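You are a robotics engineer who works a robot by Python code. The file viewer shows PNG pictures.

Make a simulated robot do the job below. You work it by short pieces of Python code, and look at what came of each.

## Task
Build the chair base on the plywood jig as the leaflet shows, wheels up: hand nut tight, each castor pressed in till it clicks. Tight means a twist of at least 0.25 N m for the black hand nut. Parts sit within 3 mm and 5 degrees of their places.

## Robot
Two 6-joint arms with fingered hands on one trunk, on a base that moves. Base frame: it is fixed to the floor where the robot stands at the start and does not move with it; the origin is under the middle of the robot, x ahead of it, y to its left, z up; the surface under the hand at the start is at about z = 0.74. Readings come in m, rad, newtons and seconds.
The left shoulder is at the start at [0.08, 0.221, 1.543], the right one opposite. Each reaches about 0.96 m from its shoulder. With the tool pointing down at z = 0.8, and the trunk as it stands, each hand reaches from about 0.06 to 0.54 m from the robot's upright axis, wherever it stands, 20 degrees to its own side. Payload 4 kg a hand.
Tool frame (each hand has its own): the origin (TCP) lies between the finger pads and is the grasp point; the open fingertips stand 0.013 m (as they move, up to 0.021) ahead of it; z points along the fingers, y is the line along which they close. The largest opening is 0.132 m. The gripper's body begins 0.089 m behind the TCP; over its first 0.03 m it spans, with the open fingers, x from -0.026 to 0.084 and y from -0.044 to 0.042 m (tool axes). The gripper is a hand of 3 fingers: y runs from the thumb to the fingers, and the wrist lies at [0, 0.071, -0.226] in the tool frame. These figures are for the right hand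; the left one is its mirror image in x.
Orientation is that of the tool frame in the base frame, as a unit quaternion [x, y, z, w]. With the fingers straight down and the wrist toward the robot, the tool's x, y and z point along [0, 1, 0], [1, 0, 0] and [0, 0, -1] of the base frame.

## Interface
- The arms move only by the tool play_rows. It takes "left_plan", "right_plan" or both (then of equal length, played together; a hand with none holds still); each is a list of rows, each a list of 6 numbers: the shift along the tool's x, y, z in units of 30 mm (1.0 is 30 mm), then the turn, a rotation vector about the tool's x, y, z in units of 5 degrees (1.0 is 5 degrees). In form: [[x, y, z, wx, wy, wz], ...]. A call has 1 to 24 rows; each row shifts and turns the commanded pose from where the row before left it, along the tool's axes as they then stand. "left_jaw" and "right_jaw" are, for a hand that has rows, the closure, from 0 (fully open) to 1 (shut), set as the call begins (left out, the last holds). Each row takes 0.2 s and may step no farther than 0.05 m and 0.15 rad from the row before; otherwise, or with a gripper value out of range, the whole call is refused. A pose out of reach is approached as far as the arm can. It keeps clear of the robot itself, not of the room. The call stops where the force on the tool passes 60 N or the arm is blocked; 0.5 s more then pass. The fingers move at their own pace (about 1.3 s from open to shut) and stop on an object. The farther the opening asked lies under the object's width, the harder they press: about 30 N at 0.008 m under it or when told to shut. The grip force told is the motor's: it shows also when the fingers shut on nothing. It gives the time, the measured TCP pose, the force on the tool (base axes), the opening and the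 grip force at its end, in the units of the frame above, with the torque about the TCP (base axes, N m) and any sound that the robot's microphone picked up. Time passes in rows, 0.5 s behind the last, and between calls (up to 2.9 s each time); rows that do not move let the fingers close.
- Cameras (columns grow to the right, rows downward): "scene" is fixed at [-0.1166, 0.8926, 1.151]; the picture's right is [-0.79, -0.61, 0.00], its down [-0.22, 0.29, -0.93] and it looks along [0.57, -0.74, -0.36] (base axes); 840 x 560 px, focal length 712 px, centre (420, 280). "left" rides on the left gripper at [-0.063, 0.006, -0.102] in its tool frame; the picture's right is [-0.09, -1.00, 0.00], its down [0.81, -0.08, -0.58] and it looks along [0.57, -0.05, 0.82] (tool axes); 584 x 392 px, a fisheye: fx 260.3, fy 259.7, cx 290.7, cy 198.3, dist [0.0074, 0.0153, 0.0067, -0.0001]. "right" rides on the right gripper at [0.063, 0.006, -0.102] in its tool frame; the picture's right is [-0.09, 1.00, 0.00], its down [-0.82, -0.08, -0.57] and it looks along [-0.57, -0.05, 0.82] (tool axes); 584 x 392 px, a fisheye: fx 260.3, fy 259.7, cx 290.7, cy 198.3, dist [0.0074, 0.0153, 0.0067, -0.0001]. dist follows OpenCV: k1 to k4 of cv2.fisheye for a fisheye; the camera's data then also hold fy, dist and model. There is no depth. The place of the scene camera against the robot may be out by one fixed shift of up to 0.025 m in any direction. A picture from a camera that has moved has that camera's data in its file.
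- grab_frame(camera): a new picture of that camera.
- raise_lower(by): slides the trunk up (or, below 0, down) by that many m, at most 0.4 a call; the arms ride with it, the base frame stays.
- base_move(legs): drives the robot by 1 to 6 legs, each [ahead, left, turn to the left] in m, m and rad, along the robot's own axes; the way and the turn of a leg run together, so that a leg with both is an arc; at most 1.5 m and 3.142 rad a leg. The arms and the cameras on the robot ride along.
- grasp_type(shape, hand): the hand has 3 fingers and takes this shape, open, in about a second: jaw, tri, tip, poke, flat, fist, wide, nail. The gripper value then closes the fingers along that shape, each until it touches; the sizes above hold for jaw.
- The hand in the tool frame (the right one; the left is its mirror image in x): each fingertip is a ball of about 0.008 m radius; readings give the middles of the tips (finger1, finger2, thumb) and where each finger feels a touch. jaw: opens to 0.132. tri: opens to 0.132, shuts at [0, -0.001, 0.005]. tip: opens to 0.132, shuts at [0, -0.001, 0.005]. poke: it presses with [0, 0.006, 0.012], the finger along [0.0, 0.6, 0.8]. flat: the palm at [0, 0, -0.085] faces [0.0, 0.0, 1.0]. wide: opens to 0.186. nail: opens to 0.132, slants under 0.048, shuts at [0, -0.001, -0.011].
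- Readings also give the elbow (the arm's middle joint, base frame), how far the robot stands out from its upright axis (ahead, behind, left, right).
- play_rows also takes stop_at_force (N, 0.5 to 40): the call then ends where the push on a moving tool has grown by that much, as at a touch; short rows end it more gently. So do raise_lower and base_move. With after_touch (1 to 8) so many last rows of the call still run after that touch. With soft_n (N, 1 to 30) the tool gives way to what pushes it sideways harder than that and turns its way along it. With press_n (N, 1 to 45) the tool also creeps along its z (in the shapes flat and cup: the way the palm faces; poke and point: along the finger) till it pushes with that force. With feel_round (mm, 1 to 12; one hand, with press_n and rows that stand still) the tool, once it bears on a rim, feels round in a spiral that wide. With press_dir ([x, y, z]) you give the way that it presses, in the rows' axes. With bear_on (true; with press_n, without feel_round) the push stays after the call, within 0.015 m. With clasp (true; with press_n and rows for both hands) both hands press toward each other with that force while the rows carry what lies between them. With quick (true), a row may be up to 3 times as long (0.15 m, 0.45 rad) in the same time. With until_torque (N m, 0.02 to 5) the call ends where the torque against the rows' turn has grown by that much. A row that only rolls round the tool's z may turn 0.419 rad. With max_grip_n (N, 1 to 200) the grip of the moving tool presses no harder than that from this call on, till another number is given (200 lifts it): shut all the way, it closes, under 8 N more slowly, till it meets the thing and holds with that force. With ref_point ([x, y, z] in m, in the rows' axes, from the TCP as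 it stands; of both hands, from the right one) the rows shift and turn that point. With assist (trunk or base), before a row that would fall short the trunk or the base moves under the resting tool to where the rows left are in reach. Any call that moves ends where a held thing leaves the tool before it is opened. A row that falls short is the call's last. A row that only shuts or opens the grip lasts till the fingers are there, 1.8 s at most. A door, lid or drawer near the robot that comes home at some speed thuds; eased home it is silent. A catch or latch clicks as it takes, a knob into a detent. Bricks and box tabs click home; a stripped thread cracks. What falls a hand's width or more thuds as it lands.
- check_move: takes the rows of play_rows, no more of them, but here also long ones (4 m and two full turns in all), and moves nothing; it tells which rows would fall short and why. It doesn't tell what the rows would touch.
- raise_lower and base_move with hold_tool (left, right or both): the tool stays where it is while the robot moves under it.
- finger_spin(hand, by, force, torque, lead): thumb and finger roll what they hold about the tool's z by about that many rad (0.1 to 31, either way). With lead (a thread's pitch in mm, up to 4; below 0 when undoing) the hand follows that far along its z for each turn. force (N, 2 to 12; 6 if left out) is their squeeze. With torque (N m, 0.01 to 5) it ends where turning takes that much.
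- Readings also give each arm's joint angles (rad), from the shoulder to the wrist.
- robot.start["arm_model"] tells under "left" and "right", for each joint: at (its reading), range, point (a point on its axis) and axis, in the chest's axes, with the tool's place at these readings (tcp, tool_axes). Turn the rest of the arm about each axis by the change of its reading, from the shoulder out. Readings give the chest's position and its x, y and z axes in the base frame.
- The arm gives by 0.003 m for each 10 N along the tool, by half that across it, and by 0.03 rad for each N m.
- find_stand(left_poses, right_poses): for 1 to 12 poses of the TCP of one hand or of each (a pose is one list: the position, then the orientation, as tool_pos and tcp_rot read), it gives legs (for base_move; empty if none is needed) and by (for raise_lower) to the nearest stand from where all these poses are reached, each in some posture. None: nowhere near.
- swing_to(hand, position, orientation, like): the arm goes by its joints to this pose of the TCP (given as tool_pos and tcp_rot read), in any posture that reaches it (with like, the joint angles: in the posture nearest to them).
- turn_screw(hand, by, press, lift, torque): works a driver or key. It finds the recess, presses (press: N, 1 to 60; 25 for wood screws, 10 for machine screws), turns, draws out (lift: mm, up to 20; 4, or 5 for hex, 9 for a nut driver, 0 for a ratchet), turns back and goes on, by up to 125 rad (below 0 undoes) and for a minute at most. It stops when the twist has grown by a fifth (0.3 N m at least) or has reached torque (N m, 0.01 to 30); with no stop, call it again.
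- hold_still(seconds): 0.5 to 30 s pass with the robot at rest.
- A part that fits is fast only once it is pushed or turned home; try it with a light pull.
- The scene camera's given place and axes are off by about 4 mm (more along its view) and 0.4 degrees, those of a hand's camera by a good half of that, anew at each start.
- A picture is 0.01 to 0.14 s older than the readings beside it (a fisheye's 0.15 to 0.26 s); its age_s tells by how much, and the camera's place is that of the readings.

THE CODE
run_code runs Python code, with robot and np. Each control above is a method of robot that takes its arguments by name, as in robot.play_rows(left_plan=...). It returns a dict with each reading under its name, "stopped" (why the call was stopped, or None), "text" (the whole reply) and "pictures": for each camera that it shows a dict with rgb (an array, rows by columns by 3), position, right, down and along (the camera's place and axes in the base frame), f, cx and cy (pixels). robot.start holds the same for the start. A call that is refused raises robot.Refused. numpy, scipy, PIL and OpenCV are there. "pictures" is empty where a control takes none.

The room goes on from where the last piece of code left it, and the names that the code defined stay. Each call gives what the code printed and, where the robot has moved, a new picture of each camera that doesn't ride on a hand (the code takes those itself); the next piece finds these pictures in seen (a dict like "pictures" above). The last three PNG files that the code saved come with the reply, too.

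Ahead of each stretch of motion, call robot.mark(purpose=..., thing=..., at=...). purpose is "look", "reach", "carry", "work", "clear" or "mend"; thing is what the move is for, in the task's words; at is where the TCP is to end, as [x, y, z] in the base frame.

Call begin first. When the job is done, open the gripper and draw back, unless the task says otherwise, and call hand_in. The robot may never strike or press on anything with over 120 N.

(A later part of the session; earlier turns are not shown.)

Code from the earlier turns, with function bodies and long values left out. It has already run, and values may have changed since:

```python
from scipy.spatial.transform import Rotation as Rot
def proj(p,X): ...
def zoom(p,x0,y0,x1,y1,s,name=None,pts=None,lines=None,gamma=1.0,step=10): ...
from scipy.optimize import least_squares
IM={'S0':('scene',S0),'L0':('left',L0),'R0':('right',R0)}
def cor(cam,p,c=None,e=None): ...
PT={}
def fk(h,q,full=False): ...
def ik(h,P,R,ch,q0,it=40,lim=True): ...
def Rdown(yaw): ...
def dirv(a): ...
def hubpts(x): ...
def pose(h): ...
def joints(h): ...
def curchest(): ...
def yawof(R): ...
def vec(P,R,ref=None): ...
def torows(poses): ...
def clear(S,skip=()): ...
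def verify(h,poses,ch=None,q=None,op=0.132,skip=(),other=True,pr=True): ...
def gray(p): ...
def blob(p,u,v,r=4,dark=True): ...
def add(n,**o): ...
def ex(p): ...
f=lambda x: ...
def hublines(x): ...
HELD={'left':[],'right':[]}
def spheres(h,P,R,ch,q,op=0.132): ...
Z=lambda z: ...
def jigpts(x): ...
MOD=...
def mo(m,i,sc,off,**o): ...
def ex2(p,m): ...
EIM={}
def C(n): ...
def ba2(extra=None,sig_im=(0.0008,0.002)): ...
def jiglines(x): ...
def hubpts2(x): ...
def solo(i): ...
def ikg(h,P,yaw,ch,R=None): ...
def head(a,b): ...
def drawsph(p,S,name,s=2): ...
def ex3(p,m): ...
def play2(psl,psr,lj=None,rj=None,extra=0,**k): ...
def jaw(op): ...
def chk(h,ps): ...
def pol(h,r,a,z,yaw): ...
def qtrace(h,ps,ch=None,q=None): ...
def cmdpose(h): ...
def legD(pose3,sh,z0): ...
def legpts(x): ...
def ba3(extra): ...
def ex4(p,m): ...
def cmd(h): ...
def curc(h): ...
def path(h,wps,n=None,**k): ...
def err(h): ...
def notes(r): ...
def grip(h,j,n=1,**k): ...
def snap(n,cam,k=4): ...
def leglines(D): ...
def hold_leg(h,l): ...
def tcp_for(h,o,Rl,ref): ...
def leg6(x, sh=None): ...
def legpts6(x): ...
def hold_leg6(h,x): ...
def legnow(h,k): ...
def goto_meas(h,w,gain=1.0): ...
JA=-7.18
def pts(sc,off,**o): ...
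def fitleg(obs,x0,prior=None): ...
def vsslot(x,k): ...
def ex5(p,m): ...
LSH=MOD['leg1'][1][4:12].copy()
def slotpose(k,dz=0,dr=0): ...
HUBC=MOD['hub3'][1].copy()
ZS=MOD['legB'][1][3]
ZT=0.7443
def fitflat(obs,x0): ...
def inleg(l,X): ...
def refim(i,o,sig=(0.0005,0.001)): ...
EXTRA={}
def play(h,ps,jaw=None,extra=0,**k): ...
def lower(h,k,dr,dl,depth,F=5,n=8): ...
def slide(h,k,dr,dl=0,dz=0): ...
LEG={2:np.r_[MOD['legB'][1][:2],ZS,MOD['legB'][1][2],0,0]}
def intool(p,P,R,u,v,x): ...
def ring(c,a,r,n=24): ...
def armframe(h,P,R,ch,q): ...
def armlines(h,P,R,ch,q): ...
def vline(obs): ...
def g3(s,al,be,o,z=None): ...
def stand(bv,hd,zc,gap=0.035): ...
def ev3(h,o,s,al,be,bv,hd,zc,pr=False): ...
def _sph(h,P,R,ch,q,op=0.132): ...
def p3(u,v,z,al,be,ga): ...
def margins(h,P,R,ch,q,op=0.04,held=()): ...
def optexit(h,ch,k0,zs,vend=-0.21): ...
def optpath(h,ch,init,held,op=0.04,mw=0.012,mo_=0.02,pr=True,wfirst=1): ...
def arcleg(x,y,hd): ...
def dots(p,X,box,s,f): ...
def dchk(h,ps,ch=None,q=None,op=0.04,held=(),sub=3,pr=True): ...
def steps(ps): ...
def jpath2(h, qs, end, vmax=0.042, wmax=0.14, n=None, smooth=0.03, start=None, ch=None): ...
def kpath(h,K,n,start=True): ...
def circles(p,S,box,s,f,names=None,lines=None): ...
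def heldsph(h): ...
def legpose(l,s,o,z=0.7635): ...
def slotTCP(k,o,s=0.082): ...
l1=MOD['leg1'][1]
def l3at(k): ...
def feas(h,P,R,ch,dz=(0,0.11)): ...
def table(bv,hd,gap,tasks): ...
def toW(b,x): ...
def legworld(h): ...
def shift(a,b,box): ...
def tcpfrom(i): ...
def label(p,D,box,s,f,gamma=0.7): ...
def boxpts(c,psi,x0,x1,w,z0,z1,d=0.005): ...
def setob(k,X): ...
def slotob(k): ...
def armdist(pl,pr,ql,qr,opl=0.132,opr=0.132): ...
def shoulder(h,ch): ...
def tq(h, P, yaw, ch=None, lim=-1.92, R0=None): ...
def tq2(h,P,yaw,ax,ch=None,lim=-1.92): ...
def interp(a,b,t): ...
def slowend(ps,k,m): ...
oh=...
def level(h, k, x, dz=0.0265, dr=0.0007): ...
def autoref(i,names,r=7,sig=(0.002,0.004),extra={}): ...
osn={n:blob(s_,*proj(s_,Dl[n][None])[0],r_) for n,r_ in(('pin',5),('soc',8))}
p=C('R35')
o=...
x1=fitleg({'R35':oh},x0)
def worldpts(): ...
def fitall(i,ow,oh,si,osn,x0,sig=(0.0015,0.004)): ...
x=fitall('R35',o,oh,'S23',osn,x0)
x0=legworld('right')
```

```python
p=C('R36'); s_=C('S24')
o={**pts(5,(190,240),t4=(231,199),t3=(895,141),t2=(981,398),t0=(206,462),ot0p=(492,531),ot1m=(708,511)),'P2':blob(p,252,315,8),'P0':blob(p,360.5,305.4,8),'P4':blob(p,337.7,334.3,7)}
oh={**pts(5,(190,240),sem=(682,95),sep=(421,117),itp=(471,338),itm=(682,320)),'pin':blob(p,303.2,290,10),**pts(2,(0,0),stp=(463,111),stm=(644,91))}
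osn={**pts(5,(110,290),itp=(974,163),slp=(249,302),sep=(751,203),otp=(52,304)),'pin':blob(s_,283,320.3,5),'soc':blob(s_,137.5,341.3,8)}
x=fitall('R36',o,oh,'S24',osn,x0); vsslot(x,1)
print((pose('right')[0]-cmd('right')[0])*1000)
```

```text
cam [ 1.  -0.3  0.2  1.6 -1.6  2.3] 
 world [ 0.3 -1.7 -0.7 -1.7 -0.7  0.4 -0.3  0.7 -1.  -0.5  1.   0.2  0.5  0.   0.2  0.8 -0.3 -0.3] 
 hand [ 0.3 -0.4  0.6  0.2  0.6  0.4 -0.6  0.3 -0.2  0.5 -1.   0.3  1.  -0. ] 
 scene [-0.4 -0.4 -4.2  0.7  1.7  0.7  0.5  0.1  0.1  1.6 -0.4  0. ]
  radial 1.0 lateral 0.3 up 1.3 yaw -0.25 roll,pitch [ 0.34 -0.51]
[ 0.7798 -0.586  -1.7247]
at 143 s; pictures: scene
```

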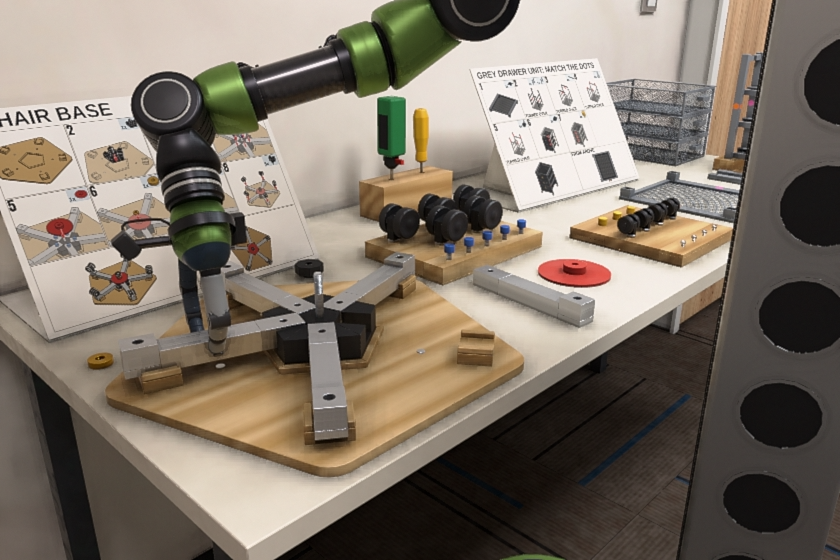

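```python
hold_leg6('right',x)
slide('right',1,-0.0011,-0.0005,-0.003)
snap('R37','right'); snap('S25','scene'); x0=legworld('right'); p=C('R37'); s_=C('S25')
o2={n:blob(p,*(np.array(o[n])+[0,1.5]),8) for n in('P0','P2','P4')}; print(o2,{n:o[n] for n in o2})
print(blob(s_,283.5,321,5),osn['pin'],blob(s_,138,343,8),osn['soc'],proj(s_,np.array([leg6(np.r_[slotpose(1)[0],JA+72,0,0])[n] for n in('pin','soc')])))
HELD['right']=[]; setob('leg1',slotob(1)); ch=curchest()
P1,R1=legpose(l1,0.082,90); Pc,Rc_=cmd('right')
qa=ik('right',Pc+Z(0.04),Rc_,ch,joints('right'))[0]; qs=[qa]
for P,y in[((0.485,0.44,0.875),-30),((0.43,0.30,0.89),-58),((0.345,0.13,0.865),-90),(P1+Z(0.06),yawof(R1))]:
    q,R,t,e=tq('right',P,y); qs.append(q); print(q.round(2),t,e)
print(ikg('right',P1,yawof(R1),ch))
ps=jpath2('right',qs,(P1+Z(0.06),R),smooth=0.015,vmax=0.045); steps(ps); verify('right',ps,op=0.046,skip=('leg1',)); chk('right',ps+[(P1,R1)])
```

```text
right P [0.4941 0.471  0.7899] yaw -25.16 tilt [-0.78 -0.9 ] F [3.7, -1.8, -0.3] T [0.0, -0.03, -0.04] w 0.0255 g 29.7 q [-0.71  0.55  0.76  0.66 -1.48  1.26]
  meas-cmd mm [ 0.8 -0.2 -0.6] deg [-0.23 -0.18  0.25]
  joint err mrad [  2.2   7.5 -15.6   2.2   3.3  -0.8] last moves [  1.   1. -11.   0.   7.  -7.]
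  leg vs slot: radial 0.2 lateral 0.0 up -0.6 | cradle end lateral -0.6 up 0.6 | yaw -0.25 pitch -0.47 roll 0.50
{'P0': (np.float64(360.56), np.float64(305.79)), 'P2': (np.float64(251.46), np.float64(315.51)), 'P4': (np.float64(337.52), np.float64(334.85))} {'P0': (np.float64(360.56), np.float64(305.44)), 'P2': (np.float64(251.74), np.float64(314.99)), 'P4': (np.float64(337.7), np.float64(334.44))}
(np.float64(283.62), np.float64(322.02)) (np.float64(283.3), np.float64(320.27)) (np.float64(138.19), np.float64(343.18)) (np.float64(137.46), np.float64(341.61)) [[284.0079 321.7267]
 [138.405  343.9786]]
[-0.67  0.37  1.28  0.7  -1.72  1.51] 0 1.0336960918738135e-05
[-0.56 -0.11  1.92  0.68 -1.61  1.9 ] 0 3.4105238687626345e-07
[-0.24 -0.69  2.25  0.65 -1.26  1.93] 0 8.323194948983948e-08
[ 0.25 -0.83  2.16  0.72 -1.27  1.56] 0 1.2834680799347443e-06
(array([ 0.2532, -0.7645,  1.9561,  0.759 , -1.1652,  1.4562]), np.float64(5.417650960900224e-06), np.float64(-139.02519558290757))
max step 0.044 m 0.137 rad
right 14 rows; ikerr 0.0000 margin (0.29, 4, 3) dq 0.27 clear (0.035, 'stud', 'thumb', 6) other arm 0.289 qend [ 0.25 -0.83  2.16  0.72 -1.27  1.56]
right hand would fall short: row 14, 15 (row 14: the arm would meet the robot's body; short by 0.009 m and 0.035 rad; the last pose is in reach with the trunk moved by 0.1 m; with assist the robot looks for a place from which the rows are in reach)
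at 143 s; pictures: scene
```

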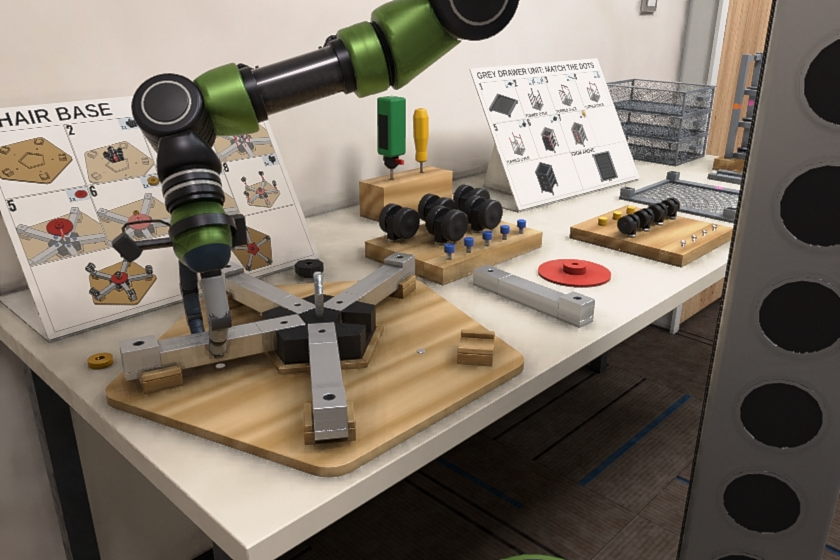

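```python
LEG[1]=np.r_[slotpose(1)[0]+0.0002*dirv(JA+72),JA+72,0,0]
def elbow(h,q): return fk(h,q,True)[2][2]
def via(h,qs,end):
    ps=jpath2(h,qs,end,smooth=0.015,n=20); t=robot.check_move(**{h+'_plan':torows(ps)})['text'].split('\n')[0]; return t[:150]
base=qs[:3]
for t in(0,4,7,10):
    R=Rot.from_rotvec(np.radians(t)*dirv(168)).as_matrix()@R1
    qh=ik('right',P1+Z(0.06),R,ch,qs[-1])[0]; qg=ik('right',P1,R,ch,qh)[0]
    print(t,qh.round(2),elbow('right',qh).round(3),qg.round(2),elbow('right',qg).round(3),via('right',base+[qh,qg],(P1,R)))
Pp=np.array([0.319,-0.074,0.756])
for y in(-200,-170,-140,-110,-80,-50,40,70,100,130):
    q,e,rel=ikg('right',Pp,y,ch); print('plate',y,round(rel),q.round(2),'%.4f'%e,elbow('right',q).round(3))
```

```text
0 [ 0.25 -0.83  2.16  0.72 -1.27  1.56] [-0.168 -0.159 -0.281] [ 0.25 -0.76  1.96  0.76 -1.17  1.46] [-0.149 -0.164 -0.298] right hand would fall short: row 17, 18, 19 (row 17: the arm would meet the robot's body; short by 0.007 m and 0.052 rad; the last pose is in reach wi
4 [ 0.05 -0.82  2.17  0.63 -1.16  1.76] [-0.173 -0.211 -0.283] [ 0.05 -0.76  1.97  0.68 -1.05  1.67] [-0.154 -0.212 -0.299] every row is in reach
7 [-0.09 -0.81  2.18  0.55 -1.12  1.92] [-0.169 -0.245 -0.286] [-0.09 -0.75  1.97  0.59 -1.    1.83] [-0.151 -0.243 -0.301] every row is in reach
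10 [-0.21 -0.79  2.18  0.46 -1.1   2.07] [-0.16  -0.273 -0.291] [-0.21 -0.73  1.98  0.5  -0.97  1.99] [-0.142 -0.269 -0.304] every row is in reach
plate -200 -160 [ 1.36 -0.79  1.94  0.73 -0.75  1.91] 0.0000 [ 0.027  0.013 -0.29 ]
plate -170 -130 [ 1.57 -0.71  1.92  0.74 -1.26  1.37] 0.0000 [ 0.076 -0.006 -0.308]
plate -140 -100 [ 1.51 -0.63  1.89  0.63 -1.58  1.07] 0.0000 [ 0.065 -0.034 -0.326]
plate -110 -70 [ 1.36 -0.55  1.85  0.49 -1.81  0.78] 0.0000 [ 0.043 -0.062 -0.339]
plate -80 -40 [ 1.18 -0.5   1.83  0.3  -1.96  0.47] 0.0000 [ 0.021 -0.087 -0.347]
plate -50 -10 [ 0.99 -0.47  1.81  0.08 -2.03  0.12] 0.0000 [ 0.001 -0.107 -0.351]
plate 40 80 [ 0.43 -0.57  1.86 -0.53 -1.75 -0.87] 0.0000 [-0.079 -0.151 -0.336]
plate 70 110 [ 0.3  -0.65  1.9  -0.67 -1.49 -1.15] 0.0000 [-0.112 -0.163 -0.322]
plate 100 140 [ 0.3  -0.74  1.93 -0.76 -1.13 -1.49] 0.0000 [-0.139 -0.157 -0.303]
plate 130 170 [ 0.66 -0.81  1.94 -0.55 -0.55 -2.31] 0.0000 [-0.117 -0.072 -0.287]
at 143 s; pictures: scene
```

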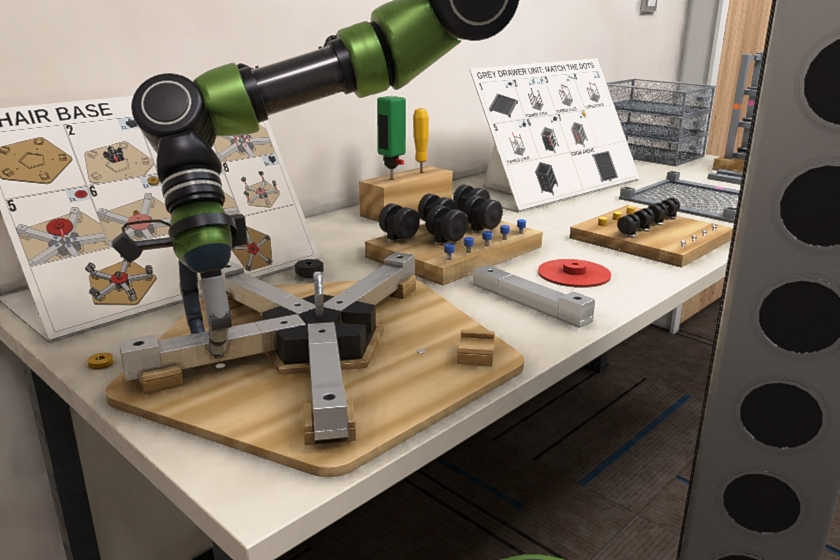

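```python
R1t=Rot.from_rotvec(np.radians(5)*dirv(168)).as_matrix()@R1
qh=ik('right',P1+Z(0.06),R1t,ch,qs[-1])[0]
qs2=qs[:3]+[ik('right',np.array((0.345,0.13,0.865)),Rot.from_rotvec(np.radians(3)*dirv(168)).as_matrix()@Rdown(-90),ch,qs[3])[0],qh]
ps=jpath2('right',qs2,(P1+Z(0.06),R1t),smooth=0.015,vmax=0.043); steps(ps); q_,em,mm,wo=verify('right',ps,op=0.046,skip=('leg1',))
assert chk('right',ps) and wo[0]>0.02
robot.mark(purpose='clear',thing='leg',at=[float(x) for x in (Pc+Z(0.05)).round(3)])
r=grip('right',jaw(0.046))
robot.mark(purpose='reach',thing='leg',at=[float(x) for x in P1.round(3)])
r=play('right',ps,extra=1)
snap('R38','right'); snap('S26','scene')
zoom(C('R38'),0,0,584,392,2,'/tmp/c.png',lines=leglines(legD(l1[:3],LSH,ZT)),gamma=0.8)
zoom(C('S26'),110,290,340,410,5,'/tmp/a.png',gamma=0.7,lines=leglines(leg6(np.r_[slotpose(1)[0],JA+72,0,0])))
```

```text
max step 0.043 m 0.140 rad
right 14 rows; ikerr 0.0000 margin (0.29, 4, 3) dq 0.27 clear (0.035, 'stud', 'thumb', 6) other arm 0.289 qend [-0.   -0.82  2.18  0.61 -1.14  1.82]
every row is in reach
right P [0.493  0.4706 0.7894] yaw -25.07 tilt [-0.62 -0.94] F [0.1, 0.4, -0.4] T [-0.01, -0.04, -0.01] w 0.0463 g 0.1 q [-0.71  0.55  0.76  0.66 -1.48  1.26]
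  tips [[0.0121, 0.0312, 0.0042], [-0.0122, 0.0304, 0.0048], [0.0001, -0.0328, 0.0036]] touch None
right P [0.3152 0.0677 0.8224] yaw -101.95 tilt [-4.74  0.96] F [0.2, 0.5, 0.4] T [0.0, -0.02, 0.03] w 0.0464 g 0.1 q [ 0.01 -0.82  2.18  0.61 -1.14  1.8 ]
  meas-cmd mm [ 0.3 -0.4 -1.1] deg [ 0.05  0.15 -0.08]
  joint err mrad [ 12.5   0.4  -3.9   6.2  -3.1 -15.9] last moves [ 299. -174.  -63.   21.  154. -182.]
at 149 s; pictures: scene, c.png, a.png
```

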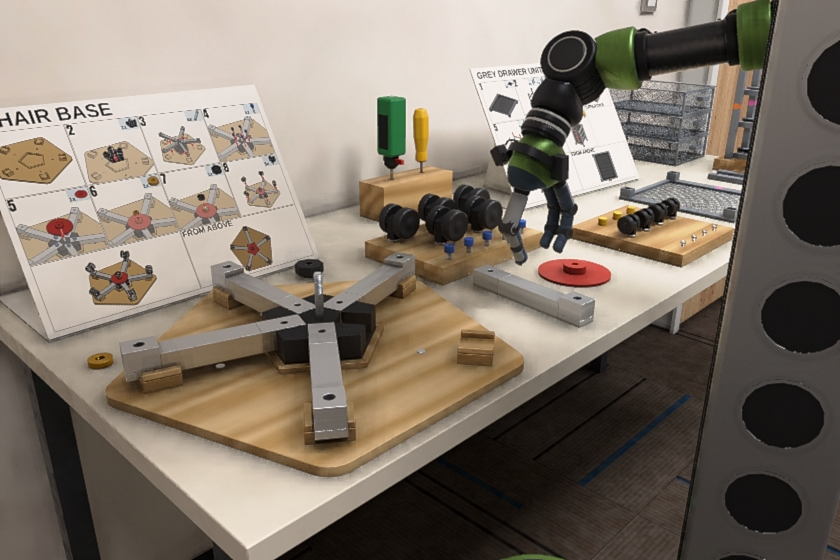

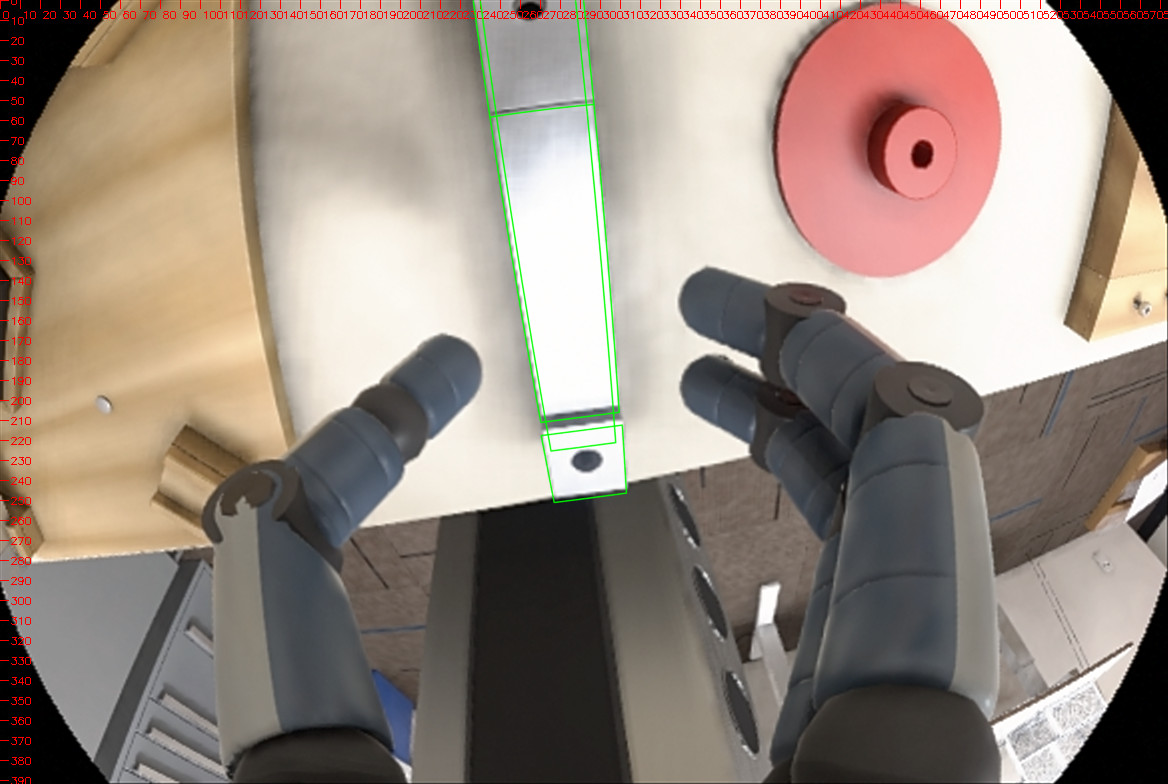

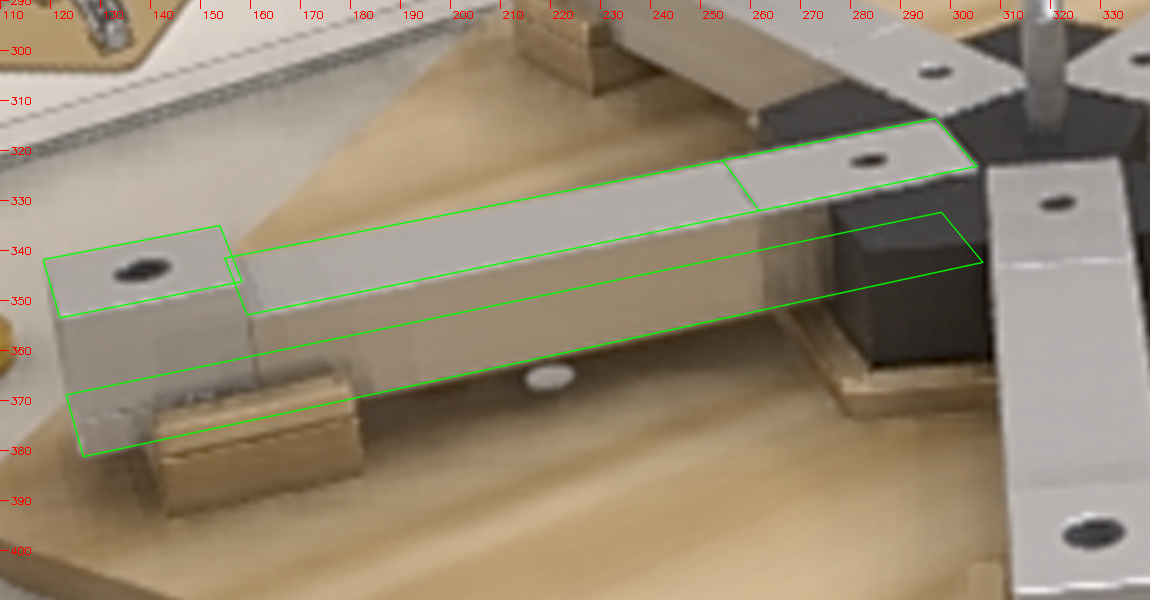

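```python
p=C('R38'); l1m=fitflat({'R38':{'soc':blob(p,293.5,230,9),'pin':(265,4.5),'sem':(297,50.2),'sep':(246,55.5)}},l1[:3]); print(l1[:3])
l1u=(l1m[:3]+np.array(l1[:3]))/2; P1,_=legpose(l1u,0.082,90); P1=P1+0.0004*dirv(78)
ps=[cmd('right')]+[interp(cmd('right'),(P1,R1t),t) for t in(0.15,0.42,0.7,0.91,1)]
r=play('right',ps,extra=1)
if np.linalg.norm(r['right_force'])<4: r=grip('right',0.9)
snap('R39','right'); ch=curchest()
x1_=np.r_[l1u[:2],ZT,l1u[2],0,0]; hold_leg6('right',x1_); HELD['right']=heldsph('right')
zoom(C('R39'),0,0,584,392,2,'/tmp/c.png',lines=leglines(legD(l1u[:3],LSH,ZT)),gamma=1.2)
wh=tcp_for('right',*slotpose(3,0.031,0.001),-61); c0=curc('right'); print(c0,wh)
w1=c0.copy(); w1[2]=0.85; w1[1]+=0.01; w2=wh.copy(); w2[2]=0.85; w2[:2]+=0.008*dirv(209)[:2]
ps=path('right',[w1,w2,wh],blend=0.05); steps(ps); verify('right',ps,op=0.026,skip=('hub',)); chk('right',ps)
q=joints('right')
for b in ps:
    q=ik('right',*b,ch,q)[0]; print(b[0].round(3),vec(*b)[3:].round(0),clear(spheres('right',*b,ch,q,0.026)),elbow('right',q).round(2))
```

```text
flat leg [  0.3946   0.0508 167.926 ] [ -0.1   3.    0.1  -0.6 -51.6   8.9  51.4  -2.7]
[  0.3951   0.0511 168.0014]
right P [0.3145 0.0685 0.7627] yaw -101.83 tilt [-4.74  0.95] F [-0.5, -0.6, -0.4] T [0.0, -0.01, 0.03] w 0.0464 g 0.0 q [ 0.   -0.76  1.97  0.65 -1.03  1.72]
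  meas-cmd mm [-0.2  0.1 -0.8] deg [ 0.17  0.15 -0.09]
  joint err mrad [  5.8  -0.1  -3.    5.5  -1.3 -12.1] last moves [  -3.   39. -121.   28.   68.  -53.]
right P [0.3148 0.0683 0.7615] yaw -101.83 tilt [-4.74  0.95] F [0.1, 0.2, -0.9] T [0.02, 0.01, -0.01] w 0.0276 g 30.3 q [ 0.   -0.76  1.97  0.66 -1.02  1.71]
  tips [[0.0116, 0.02, 0.005], [-0.0119, 0.02, 0.0051], [-0.0001, -0.0208, 0.0021]] touch [[0.0121, 0.0147, 0.0034], [-0.0119, 0.0152, 0.0045], [0.0001, -0.0155, 0.0031]]
[   0.3147    0.0684    0.7635 -101.9986   -4.8907    1.0396] [  0.3303   0.296    0.8185 -60.9757  -4.2082  -2.3809]
max step 0.036 m 0.120 rad
right 10 rows; ikerr 0.0000 margin (0.34, 2, 3) dq 0.22 clear (0.01, 'leg2', 'held', 10) other arm 0.330 qend [-0.87 -0.26  1.86  0.52 -1.27  2.1 ]
every row is in reach
[0.315 0.068 0.764] [-102.   -5.    1.] (0.059, 'castors', 'held') [-0.15 -0.23 -0.3 ]
[0.315 0.07  0.78 ] [-102.   -5.    1.] (0.06, 'castors', 'held') [-0.16 -0.24 -0.3 ]
[0.315 0.075 0.811] [-102.   -5.    1.] (0.06, 'castors', 'held') [-0.16 -0.25 -0.29]
[0.315 0.094 0.841] [-99.  -5.   1.] (0.062, 'castors', 'held') [-0.15 -0.29 -0.29]
[0.317 0.129 0.85 ] [-92.  -5.   0.] (0.057, 'leg4', 'held') [-0.12 -0.33 -0.31]
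[0.318 0.165 0.85 ] [-85.  -5.  -0.] (0.051, 'leg4', 'held') [-0.08 -0.34 -0.33]
[0.32  0.201 0.85 ] [-79.  -5.  -1.] (0.049, 'leg4', 'held') [-0.04 -0.33 -0.34]
[0.321 0.237 0.85 ] [-72.  -4.  -1.] (0.045, 'leg4', 'held') [-0.01 -0.31 -0.36]
[0.323 0.273 0.847] [-65.  -4.  -2.] (0.032, 'hub', 'held') [ 0.02 -0.29 -0.37]
[0.327 0.294 0.831] [-61.  -4.  -2.] (0.016, 'hub', 'held') [ 0.04 -0.27 -0.37]
[0.33  0.296 0.819] [-61.  -4.  -2.] (0.005, 'hub', 'held') [ 0.04 -0.27 -0.37]
at 151 s; pictures: scene, c.png
```

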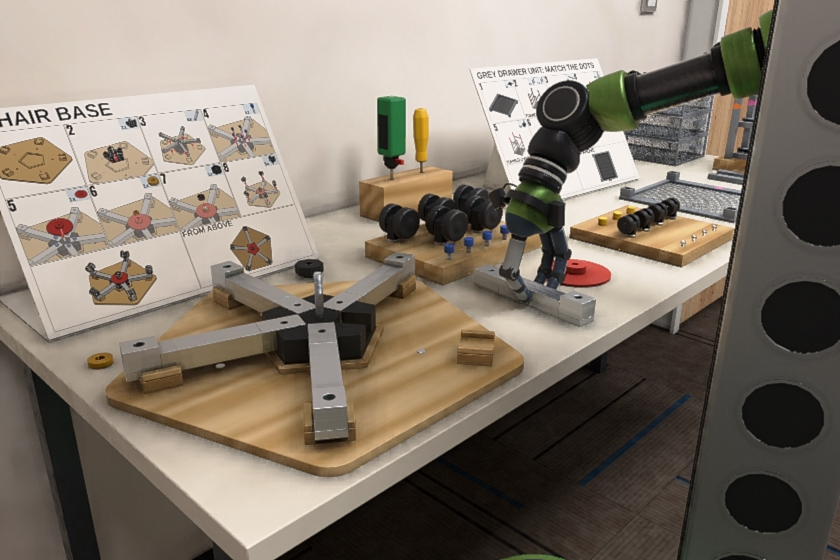

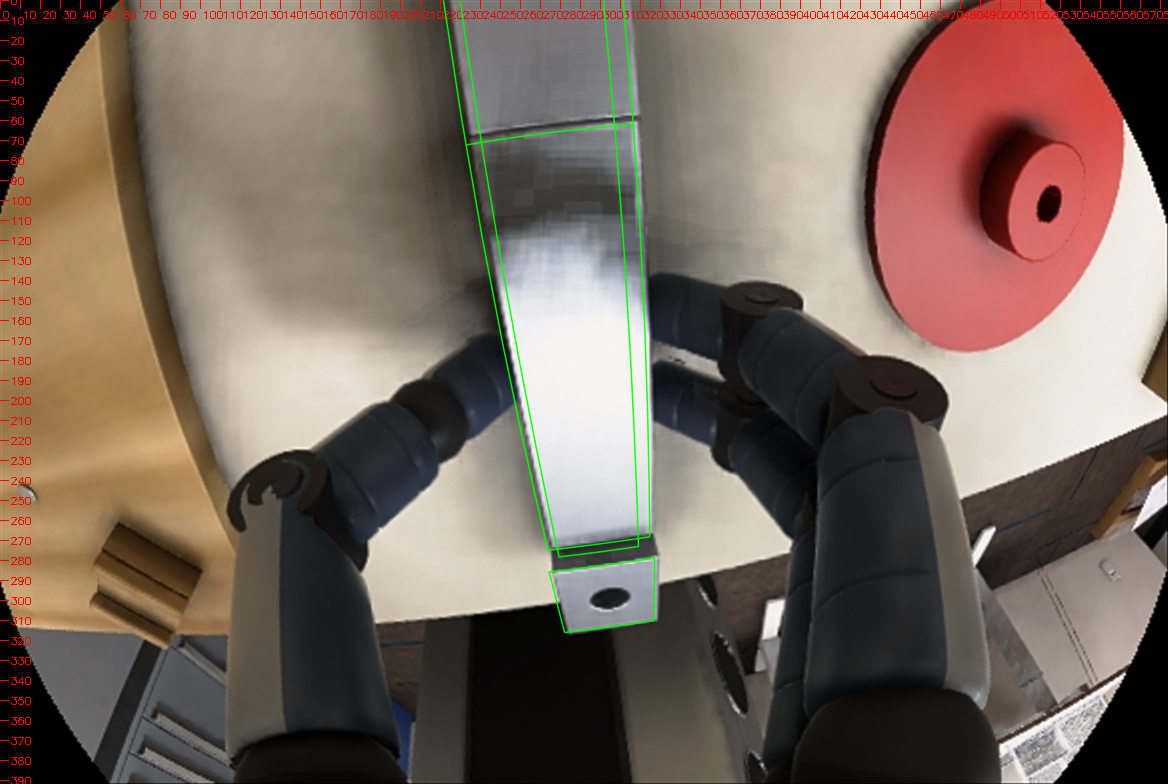

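```python
ps=slowend(ps,2,3)
robot.mark(purpose='carry',thing='leg',at=[float(x) for x in (wh[:3]-Z(0.031)).round(3)])
r=play('right',ps,extra=1); legnow('right',3)
snap('R40','right'); snap('S27','scene'); x0=legworld('right')
Dk=leg6(np.r_[LEG[1][:2],ZS,LEG[1][3],0,0]); EXTRA['P1']=Dk['pin']; EXTRA['S1']=Dk['soc']
label(C('R40'),worldpts(),(0,0,584,392),2,'/tmp/a.png',0.7); label(C('R40'),worldpts(),(130,0,400,110),4.5,'/tmp/b.png',0.55)
zoom(C('S27'),310,270,530,390,5,'/tmp/c.png',gamma=0.7)
```

```text
right P [0.3299 0.296  0.8179] yaw -60.90 tilt [-4.18 -2.15] F [0.0, -0.4, -1.2] T [-0.01, -0.01, -0.03] w 0.0276 g 30.3 q [-0.87 -0.27  1.87  0.52 -1.26  2.1 ]
  meas-cmd mm [-0.4 -0.  -0.6] deg [0.08 0.03 0.23]
  joint err mrad [ 2.2  0.7 -2.8  4.9 -1.1 -3.3] last moves [ -10.   76. -141.   26.   29.  -84.]
  leg vs slot: radial 1.4 lateral -0.3 up 30.1 | cradle end lateral -0.1 up 30.6 | yaw 0.07 pitch -0.19 roll -0.14
at 154 s; pictures: scene, a.png, b.png, c.png
```

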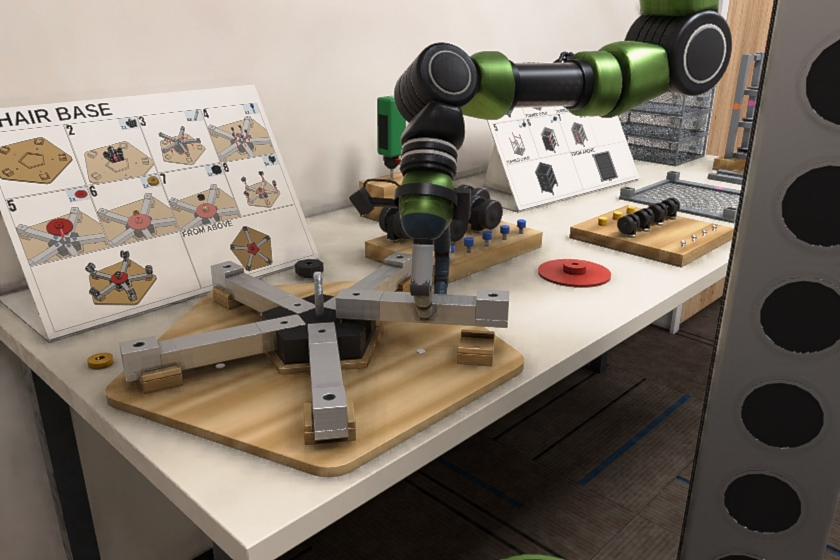

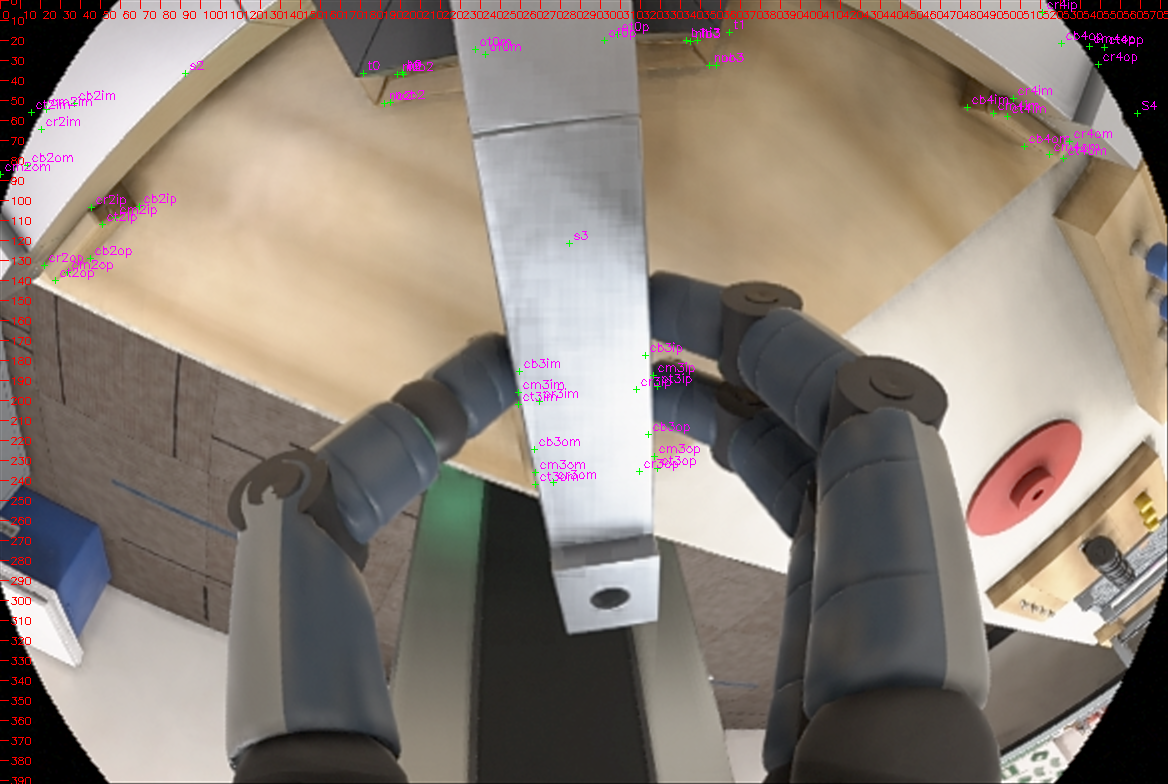

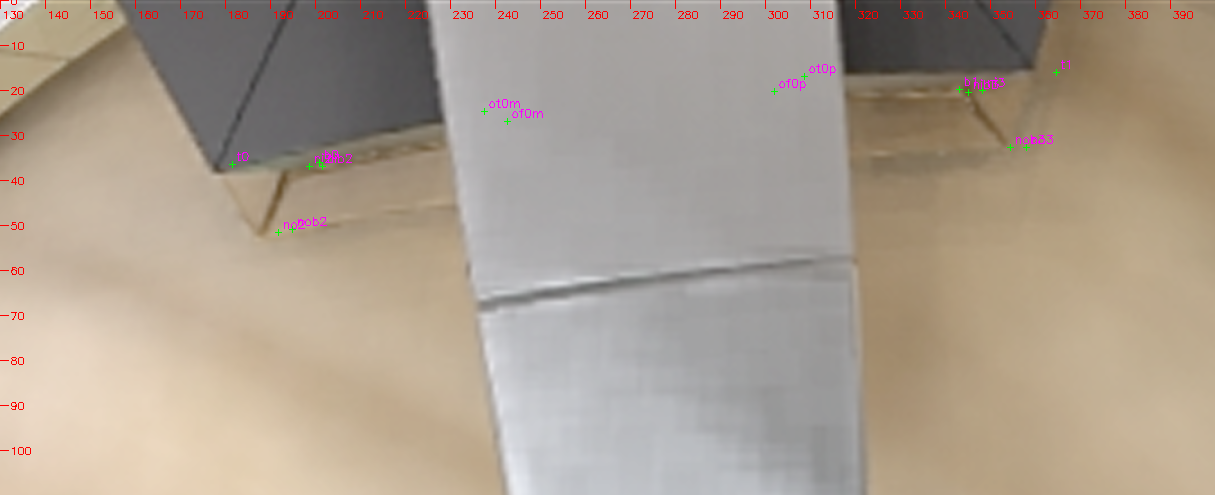

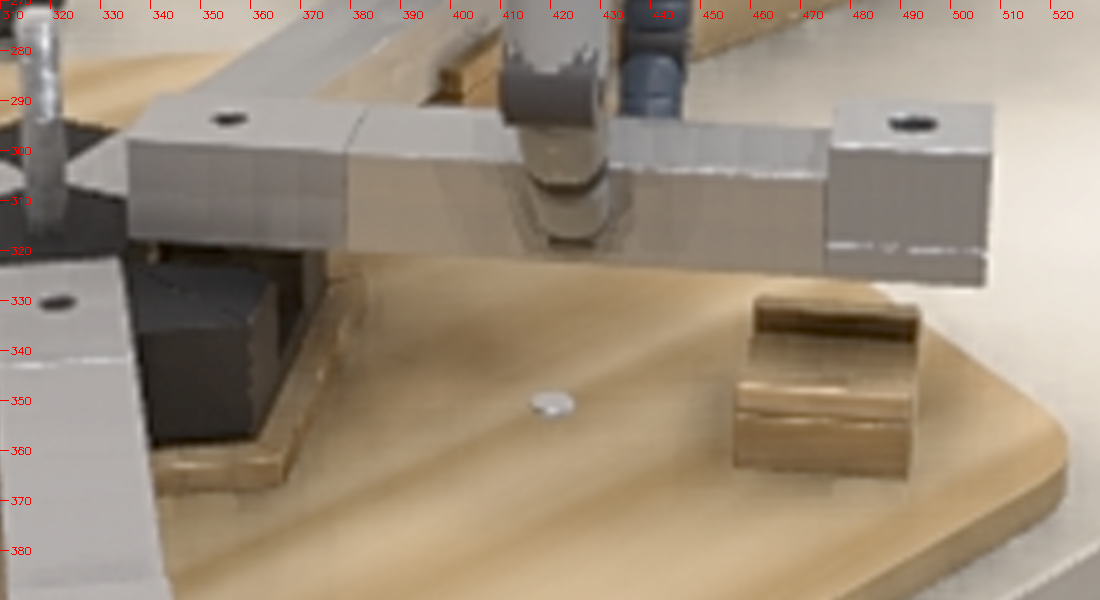

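```python
p=C('R40'); s_=C('S27')
print([k for k in PT]); EXTRA['plate']=PT[[k for k in PT if 'plate' in k or 'red' in k][0]]
zoom(p,260,250,350,330,9,'/tmp/a.png'); zoom(p,480,200,560,280,9,'/tmp/b.png',pts=[EXTRA['plate']])
```

```text
['tcorner', 'washer', 'leaf_in', 'leaf_out', 'crA1', 'crA2', 'crB1', 'red', 'pin5', 'pin4', 'pin3', 'blk', 'leg2s', 'leg2p', 'leaf2', 'tb', 'drv', 'ydrv', 'pin2', 'pin1', 'leg1p', 'leg1s', 'nut', 'scr0', 'scr1', 'scr2', 'scr3', 'leaf1TR', 'hh0', 'hh1', 'hh2', 'hh4', 'ht0', 'ht2', 'ht3', 'ht4', 'stud', 'stud2', 'stud3']
at 154 s; pictures: a.png, b.png
```

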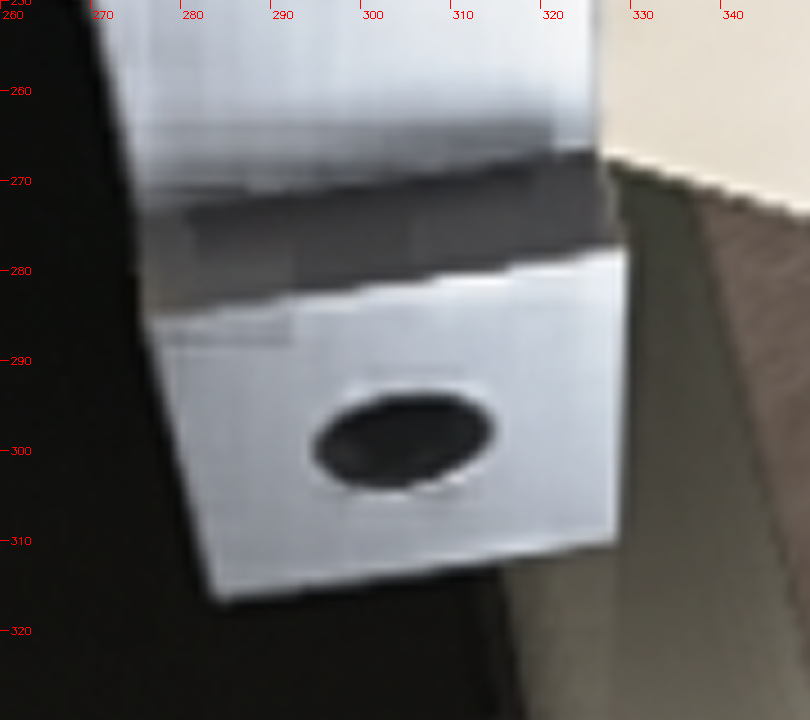

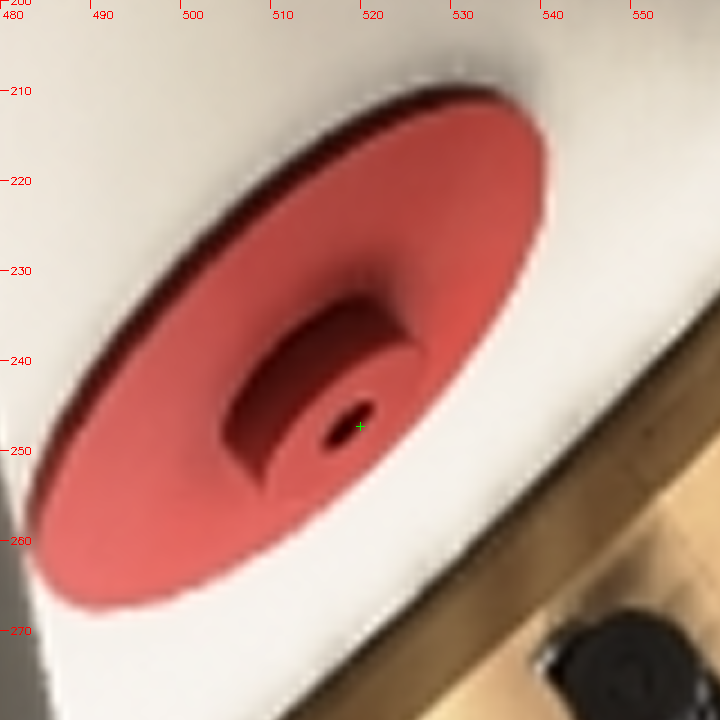

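```python
ow={**pts(4.5,(130,0),t0=(215,172),no2=(260,236),t1=(1035,69),no3=(1010,147)),**pts(9,(480,200),plate=(349,425))}
oh={**pts(4.5,(130,0),sem=(478,306),sep=(853,256)),**pts(9,(260,250),soc=(404,440),stm=(145,319),stp=(628,248),otm=(215,603),otp=(618,541),slp=(597,152))}
osn={**pts(5,(310,270),itm=(129,140),ibm=(130,241),otm=(991,152),obm=(986,287),stm=(830,149),otp=(992,103),sem=(348,152)),'pin':blob(s_,355.7,293.8,5),'soc':blob(s_,492.5,294.7,8)}
x=fitall('R40',ow,oh,'S27',osn,x0); vsslot(x,3)
```

```text
cam [ 1.8 -0.2 -0.2  0.4  1.3  2.3] 
 world [-0.9 -0.9  1.   0.5  0.1  1.4 -0.4  0.1  0.3 -0.2] 
 hand [-1.  -1.8  0.7  1.  -0.1  0.3  0.4  0.3 -0.4  0.1 -0.3 -0.7  0.1 -0.7  0.8  0.3] 
 scene [ -1.4   0.4   0.5  -0.6   0.6   0.8   0.2   0.8  -0.2  -1.9   2.2   1.1  -1.5   0.2  -0.2   1.4   1.4 -13.3]
  radial 1.3 lateral 0.8 up 28.2 yaw -0.12 roll,pitch [-1.32 -0.65]
at 154 s; pictures: none, as the robot has not moved
```

```python
osn['soc']=(492.4,294.6); x=fitall('R40',ow,oh,'S27',osn,x0); vsslot(x,3)
hold_leg6('right',x); r=level('right',3,x,dz=0.026,dr=0.0006); legnow('right',3)
snap('R41','right'); snap('S28','scene'); x0=legworld('right')
label(C('R41'),{},(130,0,400,110),4.5,'/tmp/b.png',0.55); zoom(C('R41'),480,200,560,280,9,'/tmp/a.png')
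zoom(C('S28'),310,270,530,390,5,'/tmp/c.png',gamma=0.7)
```

```text
cam [ 1.9 -0.2 -0.3 -0.3  0.9  1.8] 
 world [-0.8 -0.9  1.2  0.4 -0.1  1.4 -0.4  0.   0.2 -0.2] 
 hand [-1.  -1.8  0.6  1.  -0.1  0.3  0.4  0.2 -0.4  0.1 -0.3 -0.7  0.2 -0.6  0.8  0.4] 
 scene [-1.4  0.4  0.6 -0.6  0.5  0.2  0.3  0.2 -0.2 -2.4  2.1  0.4 -1.5  0.1 -0.2  1.3  0.8  0.4]
  radial 1.3 lateral 0.8 up 28.2 yaw -0.10 roll,pitch [-1.28 -0.73]
right P [0.3294 0.2989 0.8145] yaw -61.12 tilt [-4.9  -3.51] F [0.8, -0.3, -2.3] T [-0.01, 0.01, -0.01] w 0.0276 g 30.0 q [-0.9  -0.27  1.86  0.49 -1.25  2.12]
  meas-cmd mm [-0.7  1.7 -0.8] deg [-0.22  0.08  0.13]
  joint err mrad [-3.3  2.5 -4.6  0.6  5.8  5.4] last moves [-23.   5. -10. -31.  13.  17.]
  leg vs slot: radial 0.1 lateral -1.3 up 26.1 | cradle end lateral -2.0 up 25.7 | yaw -0.29 pitch 0.14 roll -0.00
at 155 s; pictures: scene, b.png, a.png, c.png
```

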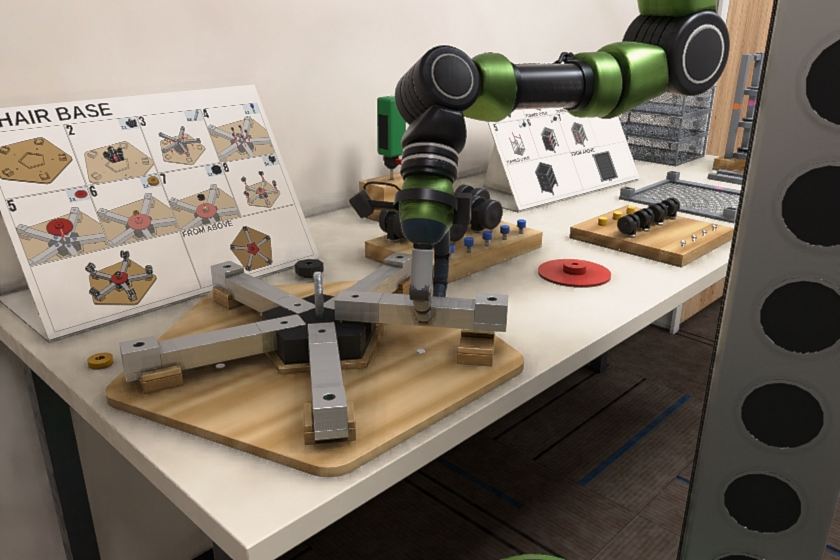

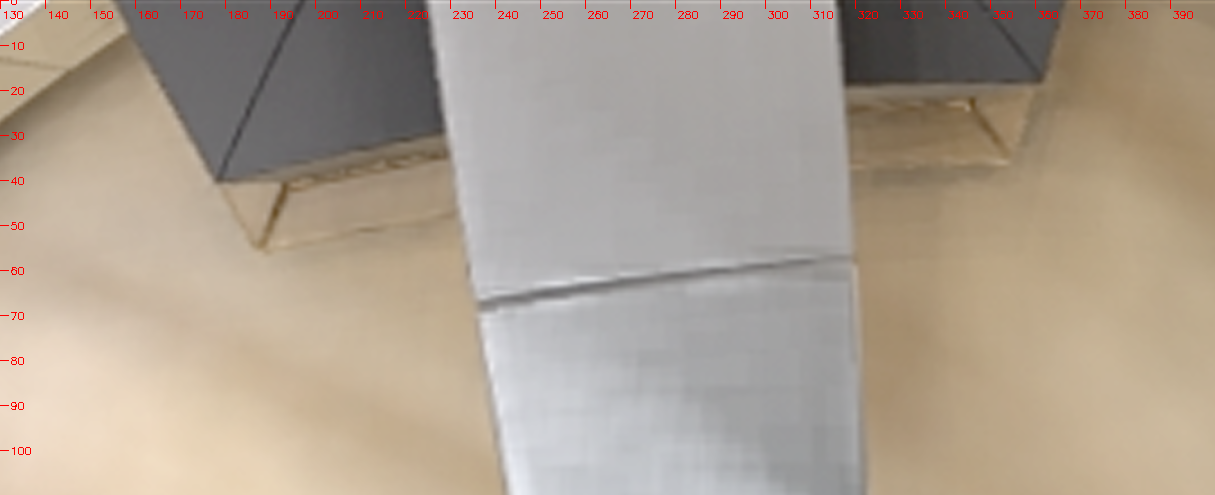

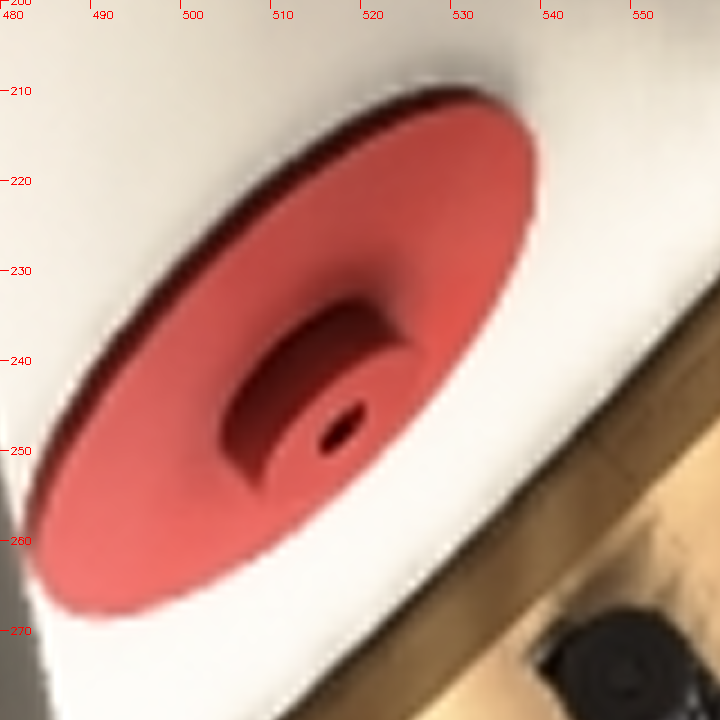

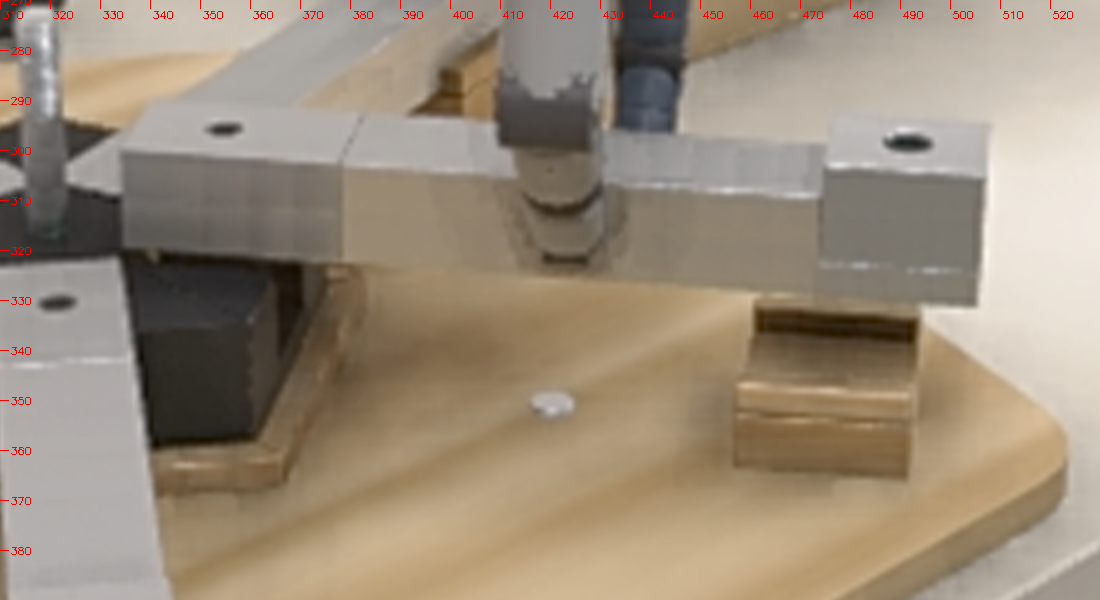

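```python
s_=C('S28')
ow={**pts(4.5,(130,0),t0=(217,182),no2=(260,251),t1=(1044,82),no3=(1010,162)),**pts(9,(480,200),plate=(342,428))}
osn={**pts(5,(310,270),itm=(121,150),ibm=(123,251),otm=(984,177),obm=(977,307),stm=(823,169),otp=(989,123),sem=(342,165),pin=(225,129),soc=(907,142))}
x=fitall('R41',ow,oh,'S28',osn,x0); d=vsslot(x,3)
```

```text
cam [1.7 0.5 1.5 0.2 1.5 1. ] 
 world [-0.6  0.1  0.2  1.1  0.3  1.5  0.7 -0.1  0.  -0.4] 
 hand [-0.7 -2.5  0.2  0.5 -0.2  0.3  0.2 -0.2 -0.5 -0.1 -0.4 -0.7  0.2 -0.3  0.8  0.3] 
 scene [-0.2  0.3  0.9 -1.3  1.3 -0.8  1.   0.7  0.6 -2.   1.1 -0.  -1.3  0.1 -0.7  1.   0.7  0.8]
  radial -0.0 lateral 0.0 up 26.4 yaw -0.18 roll,pitch [0.22 0.11]
at 155 s; pictures: none, as the robot has not moved
```

```python
hold_leg6('right',x)
d,e,a=lower('right',3,0.0005,0.0001,0.030)
snap('R42','right'); snap('S29','scene'); x0=legworld('right')
label(C('R42'),{},(110,0,410,110),4,'/tmp/b.png',0.55); zoom(C('R42'),480,210,570,300,8,'/tmp/a.png')
zoom(C('S29'),310,290,530,410,5,'/tmp/c.png',gamma=0.7)
```

```text
STOPPED stopped in row 9 (right hand): the force on the tool changed by as much as was asked; the commanded pose now lies on the row's line, as far along as the tool got
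  >> stopped in row 9 (right hand): the force on the tool changed by as much as was asked; the commanded pose now lies on the row's line, as far along as the tool got
right P [0.3297 0.2964 0.7866] yaw -61.12 tilt [-4.9  -3.51] F [1.2, -2.9, -1.0] T [0.01, -0.01, 0.03] w 0.0276 g 29.5 q [-0.9  -0.26  1.78  0.5  -1.18  2.08]
  leg vs slot: radial 0.9 lateral 2.4 up -1.5 | cradle end lateral 1.9 up -1.8 | yaw -0.18 pitch 0.11 roll 0.22
at 158 s; pictures: scene, b.png, a.png, c.png
```

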